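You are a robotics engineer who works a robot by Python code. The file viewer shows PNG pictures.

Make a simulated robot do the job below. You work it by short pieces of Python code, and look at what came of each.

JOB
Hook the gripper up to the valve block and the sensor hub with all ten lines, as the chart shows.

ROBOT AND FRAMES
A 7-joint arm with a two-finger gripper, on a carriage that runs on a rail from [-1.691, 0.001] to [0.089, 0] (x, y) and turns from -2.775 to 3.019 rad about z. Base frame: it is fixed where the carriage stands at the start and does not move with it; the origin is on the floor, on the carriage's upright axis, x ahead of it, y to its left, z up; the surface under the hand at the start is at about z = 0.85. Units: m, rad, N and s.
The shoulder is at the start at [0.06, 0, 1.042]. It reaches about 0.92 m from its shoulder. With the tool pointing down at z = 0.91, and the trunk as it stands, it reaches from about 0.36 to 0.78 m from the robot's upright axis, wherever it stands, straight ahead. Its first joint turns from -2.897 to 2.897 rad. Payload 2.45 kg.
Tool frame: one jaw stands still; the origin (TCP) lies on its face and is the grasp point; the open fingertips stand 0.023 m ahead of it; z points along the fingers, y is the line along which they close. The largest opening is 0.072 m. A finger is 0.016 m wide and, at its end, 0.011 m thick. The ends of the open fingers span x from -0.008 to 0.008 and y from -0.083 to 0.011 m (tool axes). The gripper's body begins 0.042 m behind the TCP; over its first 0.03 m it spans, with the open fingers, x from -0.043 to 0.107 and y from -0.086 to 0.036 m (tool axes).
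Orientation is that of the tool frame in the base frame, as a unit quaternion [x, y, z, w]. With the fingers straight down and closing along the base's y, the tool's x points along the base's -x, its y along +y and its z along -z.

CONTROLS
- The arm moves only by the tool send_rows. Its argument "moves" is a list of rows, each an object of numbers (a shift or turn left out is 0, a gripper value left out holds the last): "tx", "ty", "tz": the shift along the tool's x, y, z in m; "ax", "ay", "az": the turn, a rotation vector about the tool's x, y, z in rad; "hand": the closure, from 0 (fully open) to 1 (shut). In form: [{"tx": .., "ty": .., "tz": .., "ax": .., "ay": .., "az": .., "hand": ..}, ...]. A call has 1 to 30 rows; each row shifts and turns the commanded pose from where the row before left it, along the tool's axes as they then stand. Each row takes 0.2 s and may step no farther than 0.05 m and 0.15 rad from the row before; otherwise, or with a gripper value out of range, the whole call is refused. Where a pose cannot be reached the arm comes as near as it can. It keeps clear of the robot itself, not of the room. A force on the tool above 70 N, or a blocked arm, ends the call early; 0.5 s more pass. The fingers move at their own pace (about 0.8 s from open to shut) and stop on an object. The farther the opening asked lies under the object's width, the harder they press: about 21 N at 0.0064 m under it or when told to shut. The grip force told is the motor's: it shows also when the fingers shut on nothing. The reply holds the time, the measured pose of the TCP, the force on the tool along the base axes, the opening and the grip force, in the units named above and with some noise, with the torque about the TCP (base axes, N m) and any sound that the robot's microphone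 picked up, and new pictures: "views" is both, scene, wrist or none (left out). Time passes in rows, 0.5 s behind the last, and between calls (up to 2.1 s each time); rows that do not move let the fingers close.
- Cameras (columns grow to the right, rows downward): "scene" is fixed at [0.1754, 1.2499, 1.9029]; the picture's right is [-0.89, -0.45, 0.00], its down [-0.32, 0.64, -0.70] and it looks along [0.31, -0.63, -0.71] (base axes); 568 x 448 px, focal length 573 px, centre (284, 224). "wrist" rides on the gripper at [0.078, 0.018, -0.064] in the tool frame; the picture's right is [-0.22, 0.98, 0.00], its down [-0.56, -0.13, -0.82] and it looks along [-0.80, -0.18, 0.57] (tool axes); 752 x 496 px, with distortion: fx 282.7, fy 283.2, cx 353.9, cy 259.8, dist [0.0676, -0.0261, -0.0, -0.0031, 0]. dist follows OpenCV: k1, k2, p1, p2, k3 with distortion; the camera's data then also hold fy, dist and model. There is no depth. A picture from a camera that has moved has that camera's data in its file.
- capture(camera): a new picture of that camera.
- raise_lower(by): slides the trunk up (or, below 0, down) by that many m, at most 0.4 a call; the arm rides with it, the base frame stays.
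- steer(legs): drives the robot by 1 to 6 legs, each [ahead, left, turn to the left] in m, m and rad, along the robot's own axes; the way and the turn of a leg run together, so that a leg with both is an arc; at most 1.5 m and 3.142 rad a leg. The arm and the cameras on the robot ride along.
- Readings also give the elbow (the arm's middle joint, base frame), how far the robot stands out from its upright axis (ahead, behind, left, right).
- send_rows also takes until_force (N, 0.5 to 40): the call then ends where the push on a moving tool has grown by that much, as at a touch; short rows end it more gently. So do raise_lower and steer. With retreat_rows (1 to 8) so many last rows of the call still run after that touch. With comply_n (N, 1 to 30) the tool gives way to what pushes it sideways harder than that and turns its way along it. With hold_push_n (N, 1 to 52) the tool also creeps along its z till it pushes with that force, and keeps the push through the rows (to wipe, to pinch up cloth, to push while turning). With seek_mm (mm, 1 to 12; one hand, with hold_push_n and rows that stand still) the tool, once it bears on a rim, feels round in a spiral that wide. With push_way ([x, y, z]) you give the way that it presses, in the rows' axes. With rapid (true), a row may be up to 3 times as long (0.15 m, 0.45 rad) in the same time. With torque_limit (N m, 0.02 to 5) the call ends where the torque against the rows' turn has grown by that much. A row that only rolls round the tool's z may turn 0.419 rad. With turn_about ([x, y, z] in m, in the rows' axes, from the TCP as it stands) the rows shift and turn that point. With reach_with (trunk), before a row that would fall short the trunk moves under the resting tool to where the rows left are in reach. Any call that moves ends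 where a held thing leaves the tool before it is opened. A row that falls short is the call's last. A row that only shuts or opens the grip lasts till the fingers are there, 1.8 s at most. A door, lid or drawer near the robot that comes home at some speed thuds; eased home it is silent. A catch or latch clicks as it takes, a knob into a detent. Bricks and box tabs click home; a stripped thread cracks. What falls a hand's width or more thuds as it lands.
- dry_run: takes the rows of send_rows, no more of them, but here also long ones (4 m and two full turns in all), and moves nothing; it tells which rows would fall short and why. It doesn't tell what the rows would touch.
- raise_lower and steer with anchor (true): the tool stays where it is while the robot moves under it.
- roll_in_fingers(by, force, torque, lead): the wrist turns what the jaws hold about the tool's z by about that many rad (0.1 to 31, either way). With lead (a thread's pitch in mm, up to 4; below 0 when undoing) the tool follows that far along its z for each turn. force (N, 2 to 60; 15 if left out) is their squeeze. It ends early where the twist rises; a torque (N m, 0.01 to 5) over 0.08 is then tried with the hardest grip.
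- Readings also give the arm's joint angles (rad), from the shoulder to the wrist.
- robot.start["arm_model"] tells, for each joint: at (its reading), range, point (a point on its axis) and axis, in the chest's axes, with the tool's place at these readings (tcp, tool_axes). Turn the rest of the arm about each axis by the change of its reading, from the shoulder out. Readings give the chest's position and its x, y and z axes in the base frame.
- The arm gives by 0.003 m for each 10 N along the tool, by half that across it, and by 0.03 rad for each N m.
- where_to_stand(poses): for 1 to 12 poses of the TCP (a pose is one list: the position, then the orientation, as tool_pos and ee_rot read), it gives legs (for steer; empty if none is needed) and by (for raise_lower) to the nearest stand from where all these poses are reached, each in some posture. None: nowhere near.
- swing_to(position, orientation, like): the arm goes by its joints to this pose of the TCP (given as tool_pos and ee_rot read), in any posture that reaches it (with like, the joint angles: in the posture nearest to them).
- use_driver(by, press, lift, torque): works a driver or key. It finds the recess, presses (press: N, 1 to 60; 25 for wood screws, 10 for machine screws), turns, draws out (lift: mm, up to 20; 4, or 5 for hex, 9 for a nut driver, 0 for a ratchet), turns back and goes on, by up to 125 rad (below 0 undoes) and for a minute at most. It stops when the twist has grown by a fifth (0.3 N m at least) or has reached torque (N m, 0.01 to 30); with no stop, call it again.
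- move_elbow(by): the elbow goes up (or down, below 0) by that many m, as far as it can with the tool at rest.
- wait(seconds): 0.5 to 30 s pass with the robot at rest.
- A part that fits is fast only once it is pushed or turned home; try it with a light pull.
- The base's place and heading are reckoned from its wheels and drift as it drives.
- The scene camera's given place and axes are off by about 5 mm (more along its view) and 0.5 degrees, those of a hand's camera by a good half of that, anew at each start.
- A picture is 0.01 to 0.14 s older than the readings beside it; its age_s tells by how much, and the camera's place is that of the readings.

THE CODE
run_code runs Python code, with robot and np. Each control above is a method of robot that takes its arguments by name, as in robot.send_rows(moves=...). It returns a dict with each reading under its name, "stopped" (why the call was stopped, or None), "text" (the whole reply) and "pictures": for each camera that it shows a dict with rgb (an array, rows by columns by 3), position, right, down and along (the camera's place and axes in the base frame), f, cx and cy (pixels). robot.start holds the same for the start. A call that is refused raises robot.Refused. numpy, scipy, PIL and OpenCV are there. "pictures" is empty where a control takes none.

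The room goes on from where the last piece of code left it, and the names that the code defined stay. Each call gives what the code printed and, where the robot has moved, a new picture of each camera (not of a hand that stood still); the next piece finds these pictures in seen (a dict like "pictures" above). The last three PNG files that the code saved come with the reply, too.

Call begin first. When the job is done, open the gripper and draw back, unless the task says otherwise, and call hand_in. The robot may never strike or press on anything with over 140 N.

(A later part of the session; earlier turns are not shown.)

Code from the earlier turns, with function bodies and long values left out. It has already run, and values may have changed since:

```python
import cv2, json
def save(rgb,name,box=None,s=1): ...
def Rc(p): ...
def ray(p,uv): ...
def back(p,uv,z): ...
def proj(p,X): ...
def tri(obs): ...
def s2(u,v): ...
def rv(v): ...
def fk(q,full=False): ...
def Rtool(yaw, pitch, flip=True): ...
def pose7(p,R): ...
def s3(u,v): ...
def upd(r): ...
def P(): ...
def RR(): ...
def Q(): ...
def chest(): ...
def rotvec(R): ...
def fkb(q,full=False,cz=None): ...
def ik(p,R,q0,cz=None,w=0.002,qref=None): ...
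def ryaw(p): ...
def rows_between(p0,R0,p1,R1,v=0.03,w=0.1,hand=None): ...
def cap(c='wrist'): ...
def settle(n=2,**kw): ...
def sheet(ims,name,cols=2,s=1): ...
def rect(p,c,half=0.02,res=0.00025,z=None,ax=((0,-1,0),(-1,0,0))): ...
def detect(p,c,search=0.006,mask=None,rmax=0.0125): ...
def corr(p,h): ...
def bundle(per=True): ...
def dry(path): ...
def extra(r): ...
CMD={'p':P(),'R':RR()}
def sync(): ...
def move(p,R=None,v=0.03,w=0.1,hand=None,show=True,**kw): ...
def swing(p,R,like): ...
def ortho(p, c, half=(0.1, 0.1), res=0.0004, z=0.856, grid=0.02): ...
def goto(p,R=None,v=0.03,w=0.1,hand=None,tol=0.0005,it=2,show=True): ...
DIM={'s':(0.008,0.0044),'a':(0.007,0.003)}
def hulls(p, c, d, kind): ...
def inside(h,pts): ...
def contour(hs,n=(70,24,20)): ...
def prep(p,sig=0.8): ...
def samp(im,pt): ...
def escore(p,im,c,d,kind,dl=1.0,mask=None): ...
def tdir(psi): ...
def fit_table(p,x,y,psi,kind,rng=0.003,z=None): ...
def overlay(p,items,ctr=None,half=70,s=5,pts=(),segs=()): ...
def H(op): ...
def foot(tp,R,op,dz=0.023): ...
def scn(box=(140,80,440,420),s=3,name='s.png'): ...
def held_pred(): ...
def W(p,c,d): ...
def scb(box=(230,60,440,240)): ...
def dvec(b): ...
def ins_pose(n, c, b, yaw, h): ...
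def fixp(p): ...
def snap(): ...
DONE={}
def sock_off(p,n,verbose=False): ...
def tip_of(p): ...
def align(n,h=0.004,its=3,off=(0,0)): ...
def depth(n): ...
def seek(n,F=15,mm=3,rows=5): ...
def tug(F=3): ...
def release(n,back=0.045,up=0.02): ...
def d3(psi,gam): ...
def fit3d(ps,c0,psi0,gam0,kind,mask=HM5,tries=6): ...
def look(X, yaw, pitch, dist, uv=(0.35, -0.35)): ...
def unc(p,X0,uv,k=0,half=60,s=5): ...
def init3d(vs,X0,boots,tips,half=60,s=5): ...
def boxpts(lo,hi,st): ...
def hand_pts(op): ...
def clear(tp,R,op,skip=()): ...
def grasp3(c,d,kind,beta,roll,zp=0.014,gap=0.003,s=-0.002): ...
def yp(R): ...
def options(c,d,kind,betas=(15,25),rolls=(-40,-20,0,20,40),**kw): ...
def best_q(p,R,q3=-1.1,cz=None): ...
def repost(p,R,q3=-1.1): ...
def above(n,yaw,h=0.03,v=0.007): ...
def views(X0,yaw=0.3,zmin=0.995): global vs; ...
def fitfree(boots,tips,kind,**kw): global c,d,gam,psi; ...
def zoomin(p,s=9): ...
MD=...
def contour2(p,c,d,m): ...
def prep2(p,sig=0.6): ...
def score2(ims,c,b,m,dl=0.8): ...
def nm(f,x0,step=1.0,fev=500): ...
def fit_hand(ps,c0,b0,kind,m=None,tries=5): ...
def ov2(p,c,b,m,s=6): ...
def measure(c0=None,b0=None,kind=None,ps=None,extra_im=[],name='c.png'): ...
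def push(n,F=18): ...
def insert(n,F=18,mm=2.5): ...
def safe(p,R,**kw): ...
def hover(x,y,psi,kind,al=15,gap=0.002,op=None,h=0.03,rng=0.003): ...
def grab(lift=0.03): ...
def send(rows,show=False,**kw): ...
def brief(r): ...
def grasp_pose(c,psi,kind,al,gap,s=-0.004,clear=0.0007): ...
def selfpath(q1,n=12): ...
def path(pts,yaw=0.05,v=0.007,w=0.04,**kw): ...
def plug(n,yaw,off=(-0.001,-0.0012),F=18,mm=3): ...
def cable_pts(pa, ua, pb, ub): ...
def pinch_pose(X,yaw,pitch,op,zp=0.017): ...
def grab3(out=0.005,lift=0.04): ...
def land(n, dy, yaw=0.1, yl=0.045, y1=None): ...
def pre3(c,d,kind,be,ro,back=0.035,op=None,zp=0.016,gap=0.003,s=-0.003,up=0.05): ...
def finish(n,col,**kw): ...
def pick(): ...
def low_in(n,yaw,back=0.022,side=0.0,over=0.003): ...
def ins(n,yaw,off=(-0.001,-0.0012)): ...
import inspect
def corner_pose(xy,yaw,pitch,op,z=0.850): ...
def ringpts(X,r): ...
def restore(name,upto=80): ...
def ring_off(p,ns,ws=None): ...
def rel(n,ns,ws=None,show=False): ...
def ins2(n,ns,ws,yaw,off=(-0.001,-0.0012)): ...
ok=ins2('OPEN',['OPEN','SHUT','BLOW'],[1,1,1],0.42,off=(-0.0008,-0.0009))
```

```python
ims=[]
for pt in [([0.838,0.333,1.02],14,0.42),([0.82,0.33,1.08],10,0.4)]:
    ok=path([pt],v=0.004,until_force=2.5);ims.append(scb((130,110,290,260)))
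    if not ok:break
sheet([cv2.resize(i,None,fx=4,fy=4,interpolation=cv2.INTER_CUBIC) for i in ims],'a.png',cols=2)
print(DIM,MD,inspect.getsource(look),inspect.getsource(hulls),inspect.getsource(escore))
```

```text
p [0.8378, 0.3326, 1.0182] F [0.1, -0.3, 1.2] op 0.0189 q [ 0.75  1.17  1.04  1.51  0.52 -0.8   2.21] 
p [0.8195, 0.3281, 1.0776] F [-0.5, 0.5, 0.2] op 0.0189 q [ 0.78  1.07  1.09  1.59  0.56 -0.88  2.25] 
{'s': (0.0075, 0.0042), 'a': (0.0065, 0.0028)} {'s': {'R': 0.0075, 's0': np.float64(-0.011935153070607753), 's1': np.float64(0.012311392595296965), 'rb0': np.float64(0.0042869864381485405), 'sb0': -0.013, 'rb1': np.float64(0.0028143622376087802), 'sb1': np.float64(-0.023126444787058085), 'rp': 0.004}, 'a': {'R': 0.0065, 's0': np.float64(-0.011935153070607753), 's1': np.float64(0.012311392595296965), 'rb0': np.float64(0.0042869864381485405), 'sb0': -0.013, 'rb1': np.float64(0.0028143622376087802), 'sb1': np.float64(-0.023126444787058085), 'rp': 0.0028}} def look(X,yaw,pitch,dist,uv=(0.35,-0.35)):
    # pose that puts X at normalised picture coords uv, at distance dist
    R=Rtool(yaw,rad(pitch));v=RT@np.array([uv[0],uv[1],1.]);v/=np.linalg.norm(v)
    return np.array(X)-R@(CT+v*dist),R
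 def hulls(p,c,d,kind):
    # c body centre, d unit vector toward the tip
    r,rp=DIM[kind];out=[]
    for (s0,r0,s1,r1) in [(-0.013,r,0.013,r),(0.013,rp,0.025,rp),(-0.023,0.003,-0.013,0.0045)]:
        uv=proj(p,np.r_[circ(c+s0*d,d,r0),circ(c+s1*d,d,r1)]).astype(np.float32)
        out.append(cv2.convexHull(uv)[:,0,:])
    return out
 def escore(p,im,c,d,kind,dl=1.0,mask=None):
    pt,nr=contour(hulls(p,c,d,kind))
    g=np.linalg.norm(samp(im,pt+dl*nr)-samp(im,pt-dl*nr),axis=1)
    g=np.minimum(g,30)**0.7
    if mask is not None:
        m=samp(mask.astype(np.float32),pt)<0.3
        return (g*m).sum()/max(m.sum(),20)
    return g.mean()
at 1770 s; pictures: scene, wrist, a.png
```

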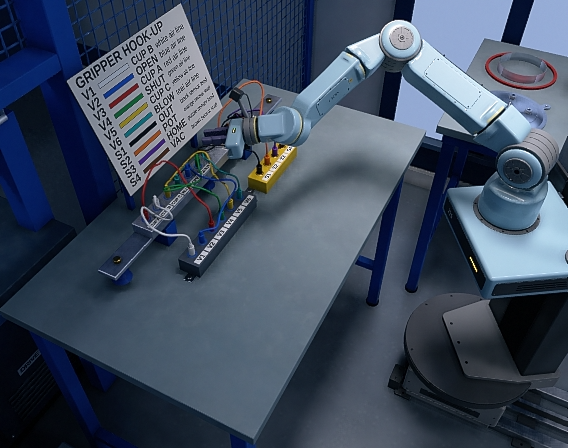

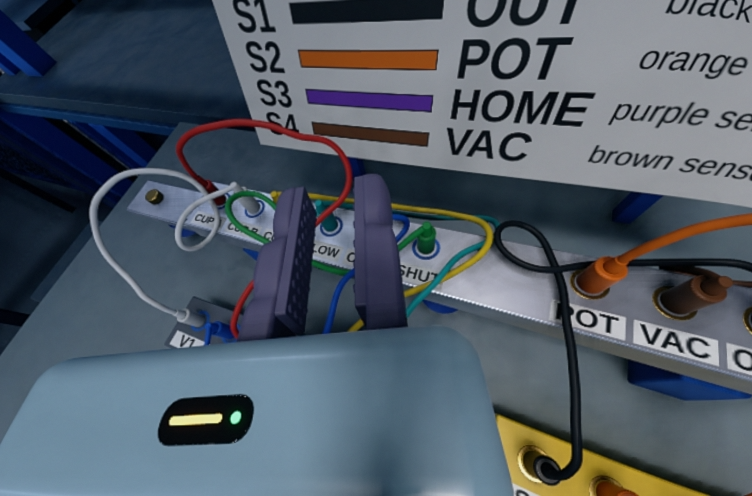

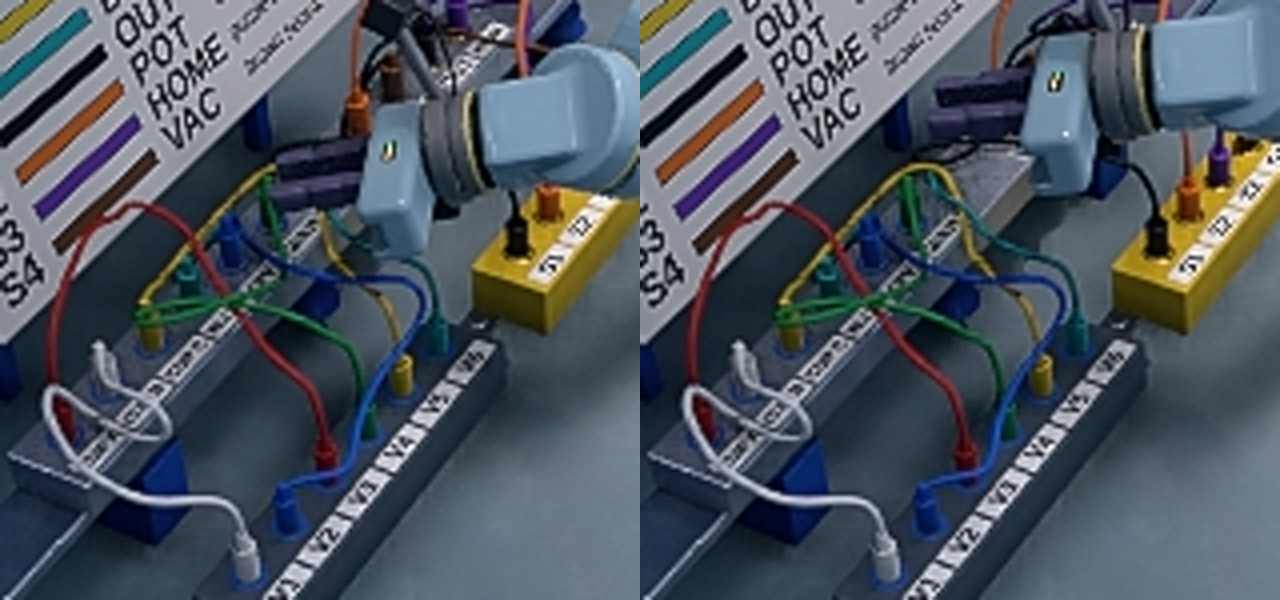

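```python
IV=[]
ok=path([([0.72,0.35,1.10],5,0.2)],v=0.01,until_force=2.5)
send([dict(hand=0.0)])
for pt in [([0.72,0.36,1.08],0,0.1),([0.72,0.46,1.08],0,0.1),([0.72,0.55,1.08],0,0.1),([0.64,0.56,1.04],0,0.1),([0.63,0.50,0.97],0,0.1),([0.63,0.40,0.97],0,0.1),([0.63,0.30,0.97],0,0.1),([0.63,0.21,0.97],0,0.05),([0.63,0.12,0.97],0,0.0),([0.66,0.10,1.06],0,0.0),([0.66,0.20,1.06],0,0.0)]:
    ok=path([pt],v=0.012,until_force=2.5)
    if not ok:break
    p=snap();p=dict(p);p['rgb']=np.mean([p['rgb']]+[snap()['rgb'] for i in range(2)],0).round().astype(np.uint8);IV.append(p)
sheet([p['rgb'][:330] for p in IV[:6]],'a.png',cols=2)
sheet([p['rgb'][:330] for p in IV[6:]],'b.png',cols=2)
```

```text
p [0.7192, 0.3465, 1.0985] F [0.4, -0.4, 0.9] op 0.0189 q [ 0.71  0.98  1.14  1.88  0.88 -1.52  2.54] 
p [0.7191, 0.3591, 1.0767] F [0.1, 0.8, 0.0] op 0.0715 q [ 0.61  1.05  1.09  1.84  0.93 -1.78  2.68] 
p [0.7191, 0.4585, 1.0778] F [0.1, -0.1, 0.5] op 0.0715 q [ 0.38  1.14  1.08  1.57  0.97 -1.77  2.57] 
p [0.7183, 0.5492, 1.0783] F [0.8, 0.2, -0.7] op 0.0715 q [ 0.16  1.23  1.05  1.24  0.96 -1.66  2.42] 
p [0.6399, 0.5588, 1.0402] F [0.1, 0.8, 0.4] op 0.0715 q [ 0.13  1.26  1.09  1.44  1.09 -1.99  2.65] 
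p [0.63, 0.5001, 0.9661] F [-0.4, 0.5, -0.2] op 0.0715 q [ 0.24  1.33  1.04  1.66  1.1  -2.18  2.88] 
p [0.6302, 0.3991, 0.9677] F [-0.3, 0.8, 0.2] op 0.0715 q [ 0.56  1.54  1.28  1.96  0.92 -2.4   2.78] 
p [0.6286, 0.2982, 0.9668] F [-2.1, -0.1, 0.9] op 0.0715 q [ 0.83  1.65  1.35  2.19  0.73 -2.37  2.6 ] 
p [0.6305, 0.2104, 0.9666] F [0.7, -0.8, 0.0] op 0.0715 q [ 1.06  1.68  1.32  2.33  0.63 -2.32  2.54] 
p [0.6307, 0.118, 0.9663] F [0.0, 0.7, 0.4] op 0.0715 q [ 1.28  1.56  1.25  2.43  0.57 -2.2   2.57] 
p [0.6588, 0.0993, 1.0573] F [-0.8, 0.6, -0.2] op 0.0715 q [ 1.35  1.33  1.43  2.39  0.7  -1.96  2.48] 
p [0.6587, 0.1999, 1.0568] F [0.2, -0.2, -0.1] op 0.0715 q [ 1.07  1.42  1.49  2.29  0.9  -2.25  2.55]
at 1820 s; pictures: scene, wrist, a.png, b.png
```

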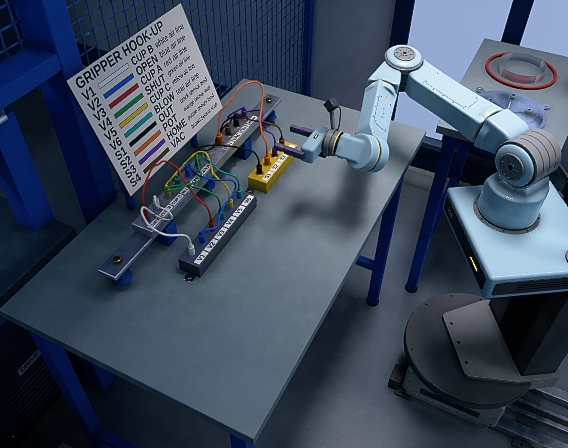

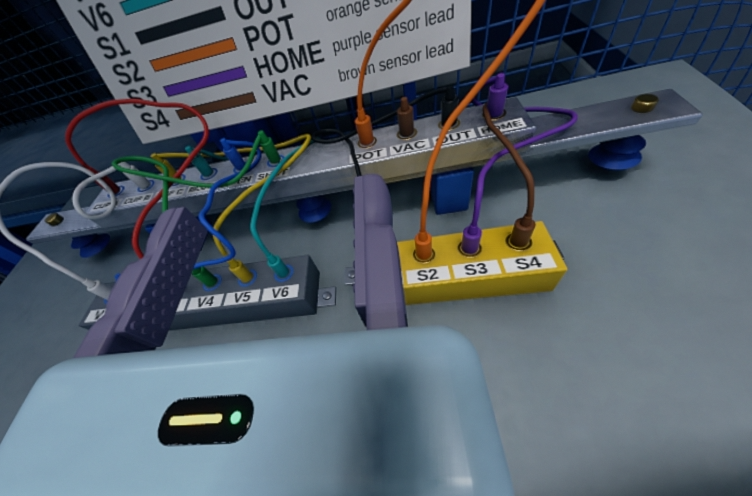

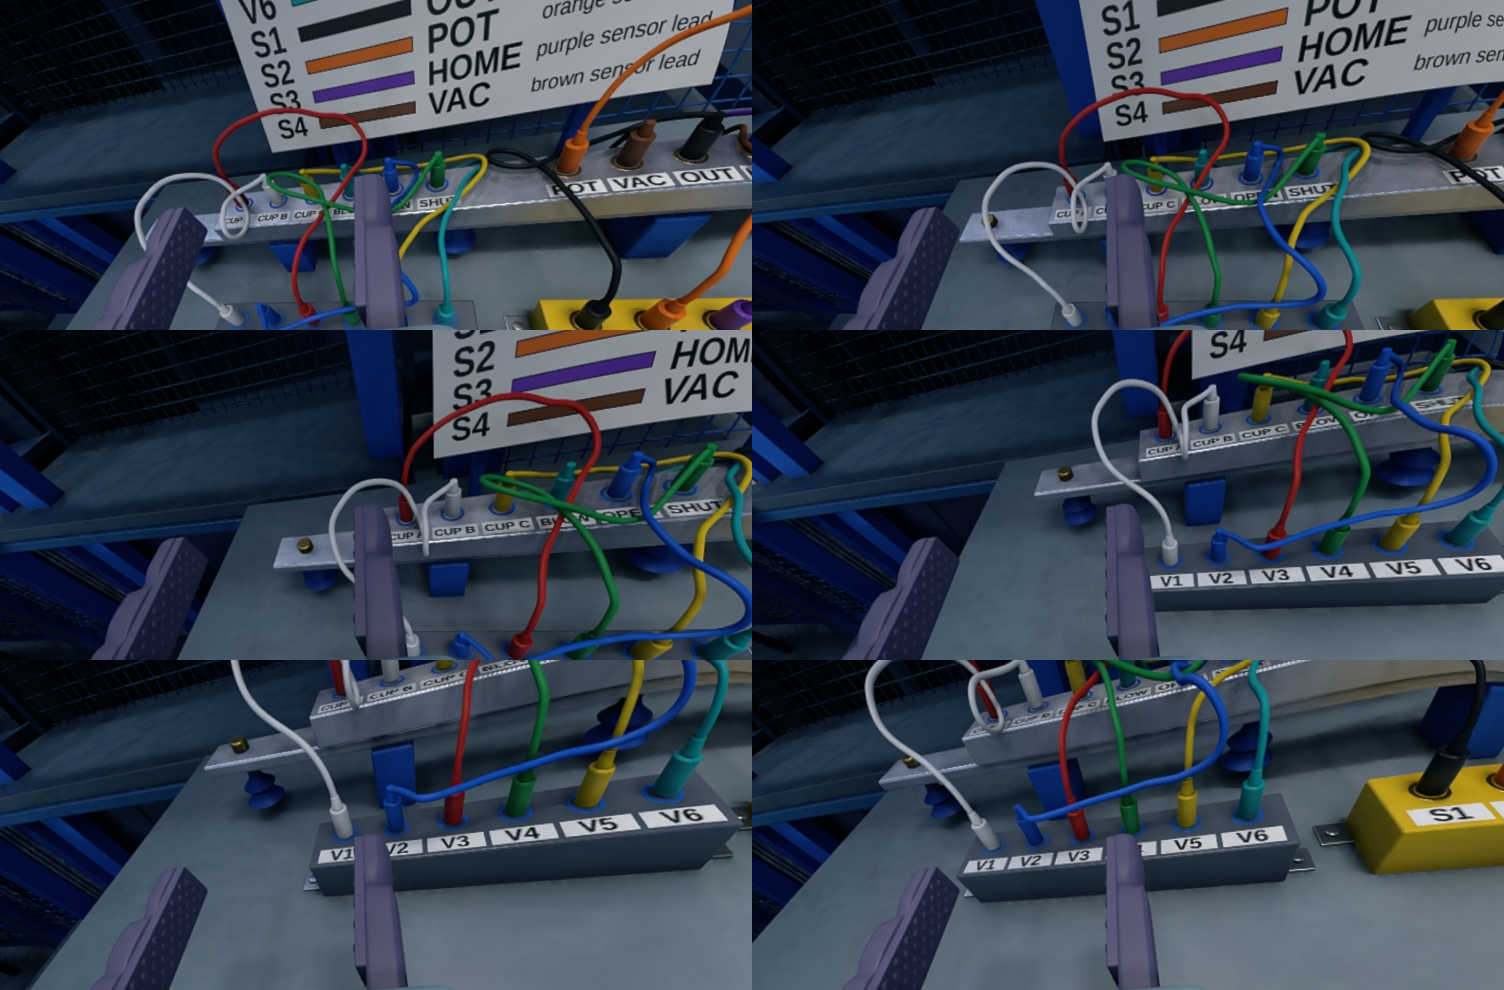

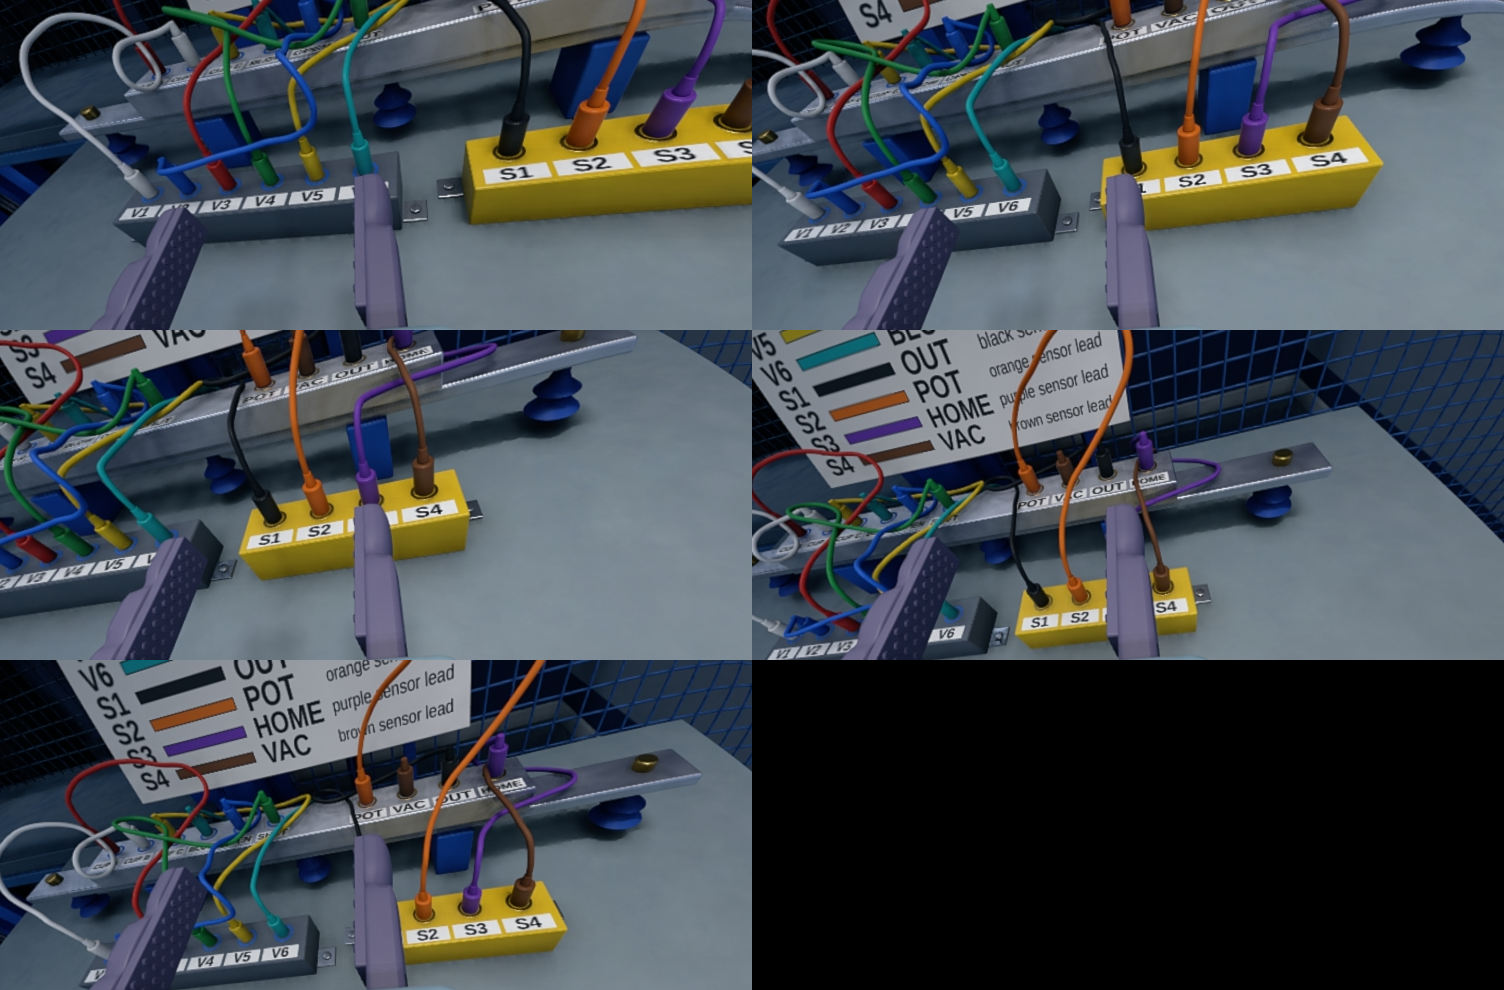

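```python
def front(p,x,y0,y1,z0,z1,res=0.0002):
    yy=np.arange(y0,y1,-res);zz=np.arange(z1,z0,-res);Y,Z=np.meshgrid(yy,zz)
    uv=proj(p,np.c_[np.full(Y.size,x),Y.ravel(),Z.ravel()]).astype(np.float32)
    im=cv2.remap(p['rgb'],uv[:,0].reshape(Y.shape),uv[:,1].reshape(Y.shape),cv2.INTER_CUBIC)
    im=(255*(im/255.)**0.7).astype(np.uint8);ov=im.copy()
    for z in np.arange(z0,z1,0.01): j=int((z1-z)/res);cv2.line(ov,(0,j),(im.shape[1],j),(255,255,255),1)
    return cv2.addWeighted(im,0.7,ov,0.3,0)
sheet([front(IV[i],0.7637,0.565,0.295,0.875,0.94) for i in (4,5)]+[front(IV[i],0.8836,0.565,0.295,0.935,1.0) for i in (1,3)],'a.png',cols=1)
sheet([front(IV[i],0.7637,0.24,0.05,0.875,0.94) for i in (7,8)]+[front(IV[i],0.8836,0.24,0.05,0.935,1.0) for i in (9,10)],'b.png',cols=1)
```

```text
at 1820 s; pictures: a.png, b.png
```

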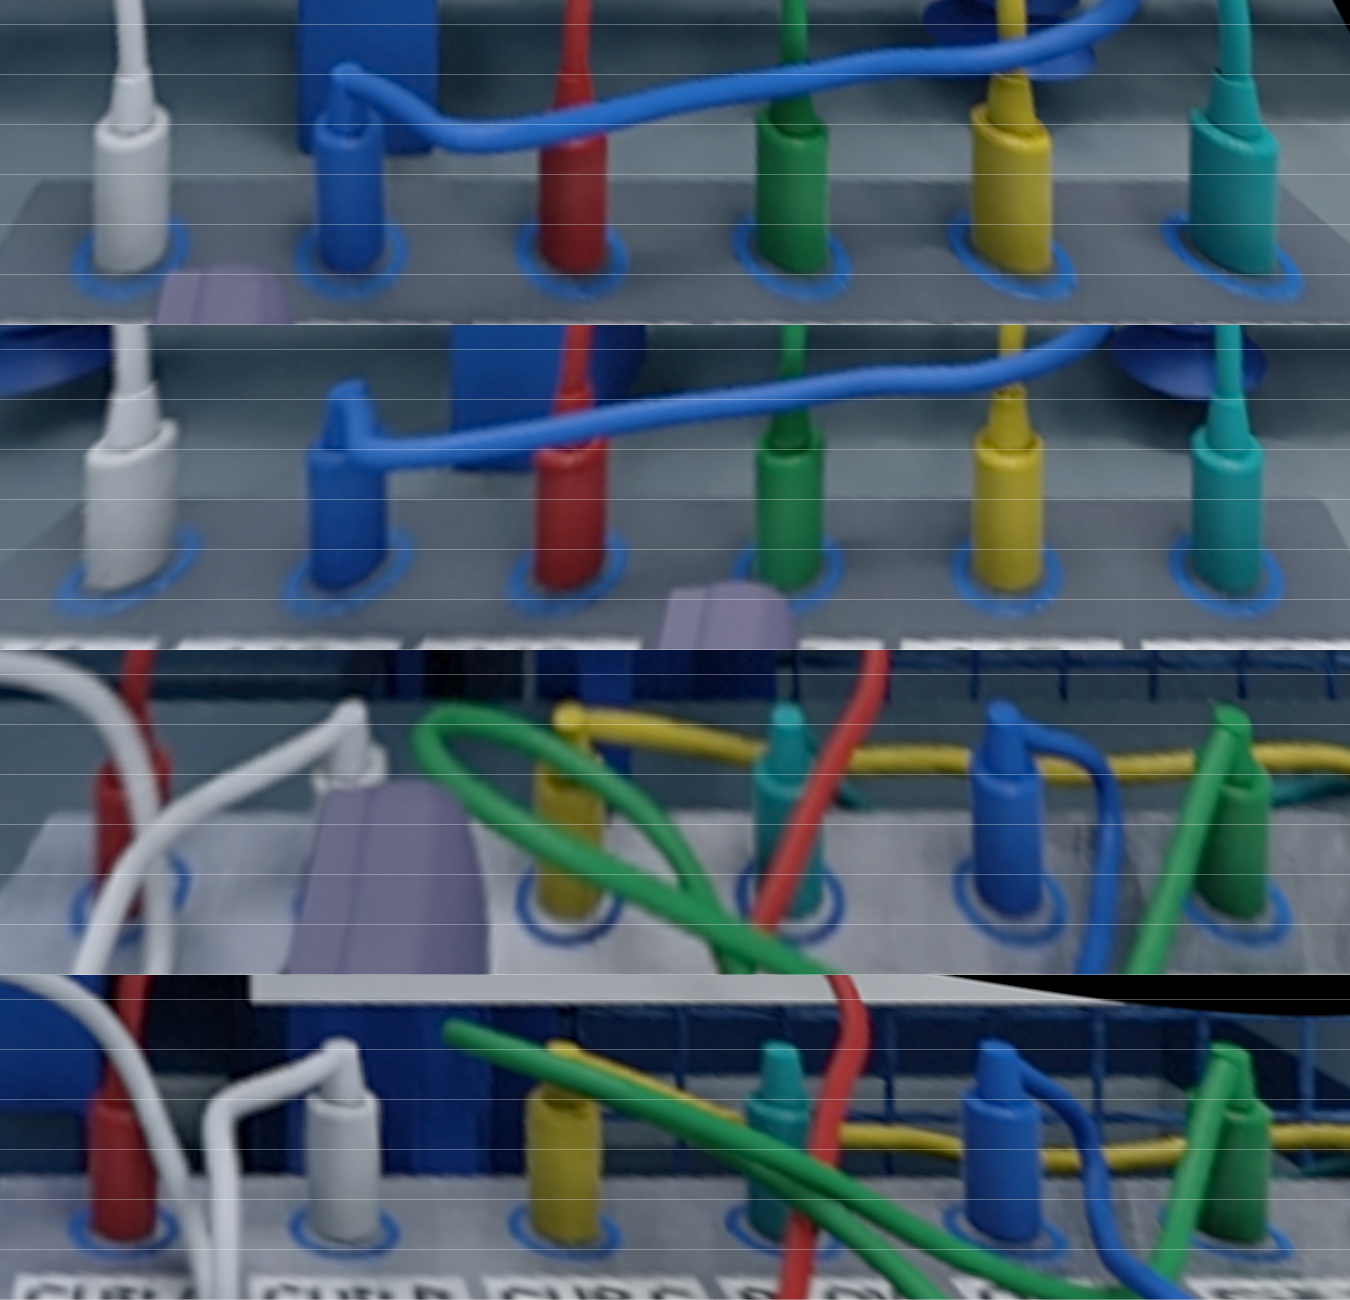

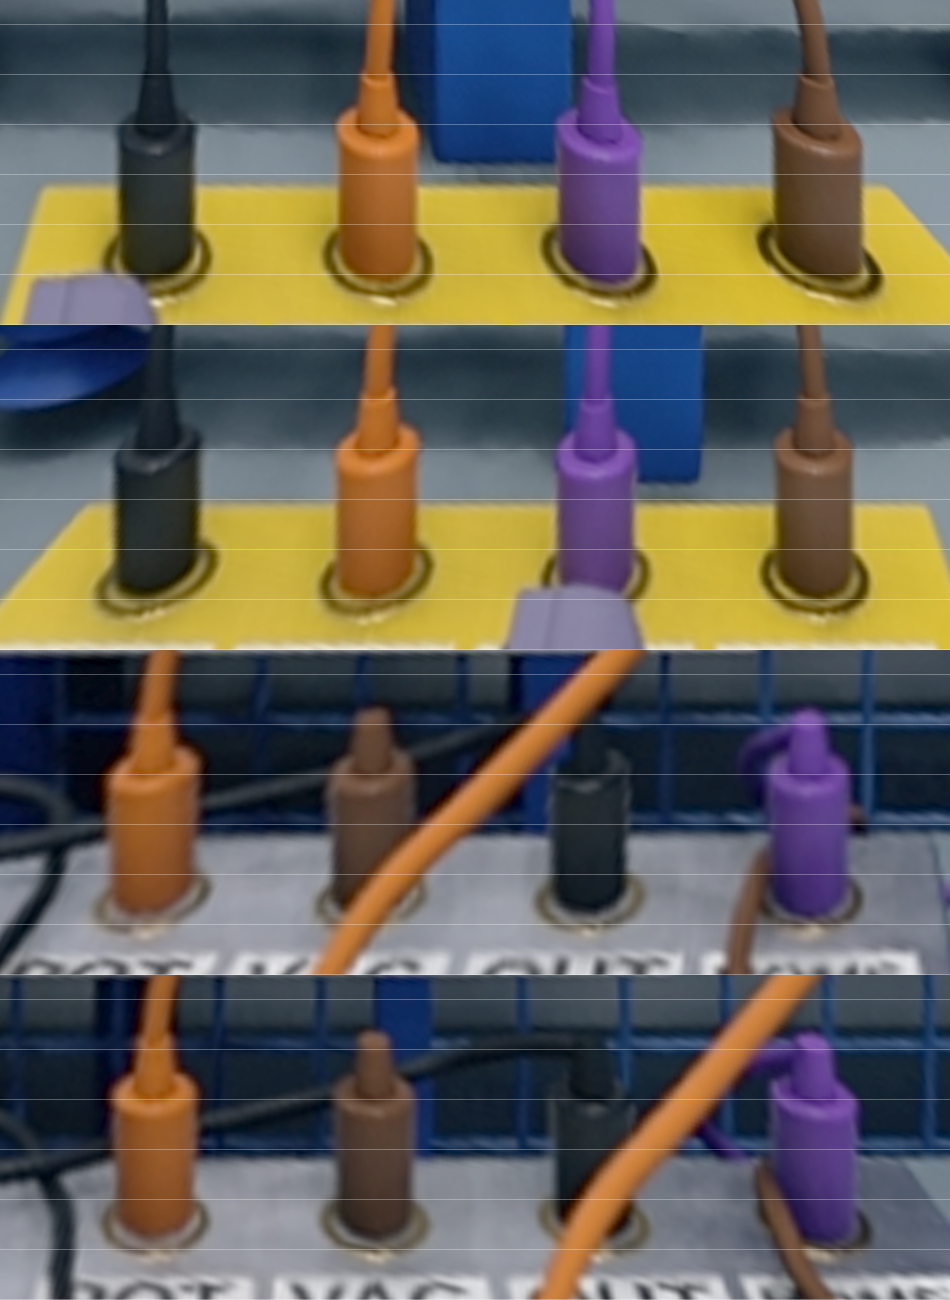

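```python
path([([0.56,0.22,1.12],20,0.2)],v=0.015,until_force=3)
r=robot.move_elbow(by=0.15)
r=robot.wait(seconds=4);print(r['text'])
a=np.mean([cap('scene')['rgb'].astype(float) for i in range(4)],0).round().astype(np.uint8)
save(a,'a.png',(55,0,320,300),4)
```

```text
p [0.5588, 0.2178, 1.1173] F [0.3, -0.9, 0.7] op 0.0715 q [ 1.12  1.21  1.83  2.47  1.5  -2.1   2.47] 
t: 1831.4
tool_pos: [0.5585, 0.218, 1.1176]
ee_rot: [0.813, 0.08, 0.573, -0.057]
wrist_force: [0.0, -0.7, -0.2]
mean force: [-0.08, 0.05, -0.07]
moment: [0.02, 0.01, -0.01]
opening: 0.0715
grip_force: 0.0
joint angles: [1.192, 0.773, 1.571, 2.47, 1.278, -1.569, 2.583]
elbow: [0.392, -0.0954, 1.3412]
trunk travel left (down, up): [-0.535, 0.055]
robot x, y, heading: [0.0818, -0.0021, 0.585]
stands out: [0.568, 1.724, 1.199, 0.331]
chest position: [0.0851, -0.0003, 1.0513]
chest axes: [[0.8338, 0.5521, 0.0], [-0.5521, 0.8338, 0.0], [0.0, 0.0, 1.0]]
at 1831 s; pictures: scene, wrist, a.png
```

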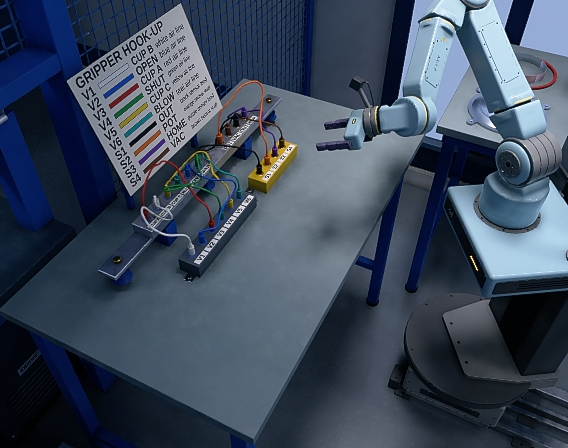

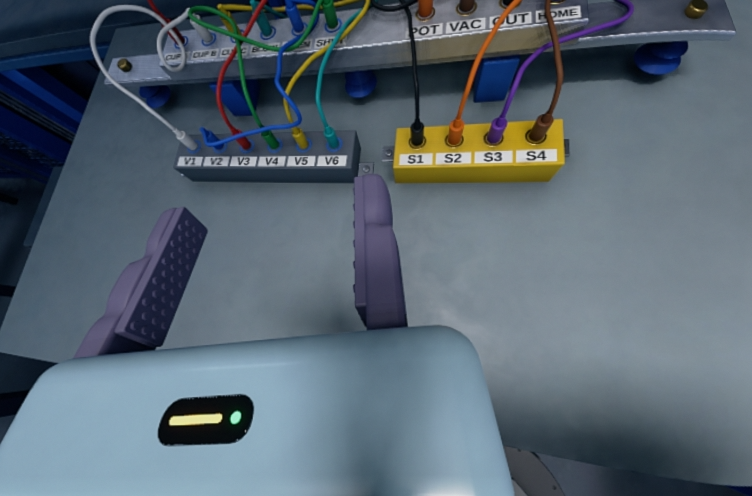

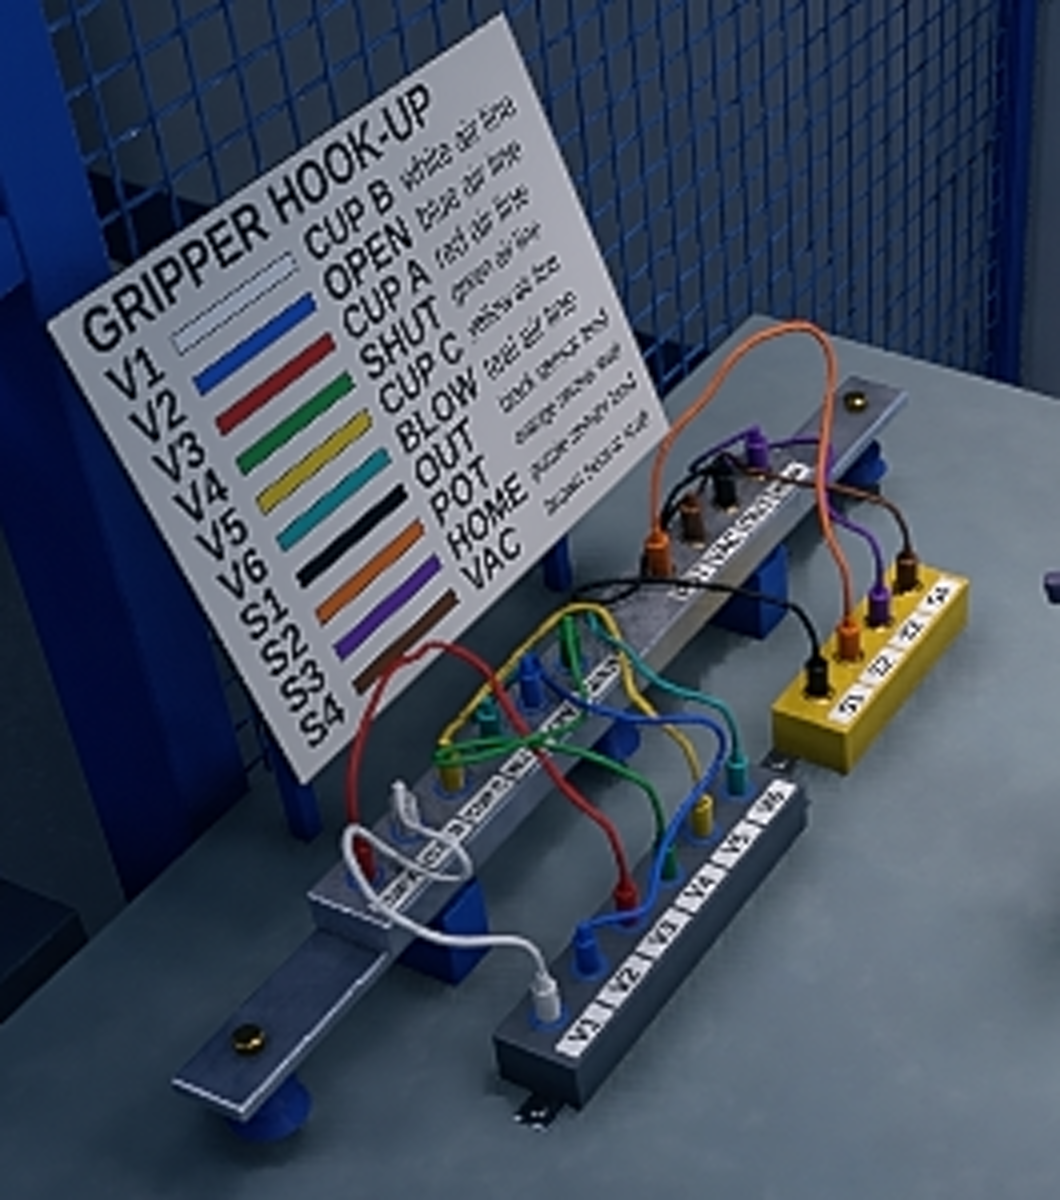

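Request:
hand_in()

```text
Handed in.
```

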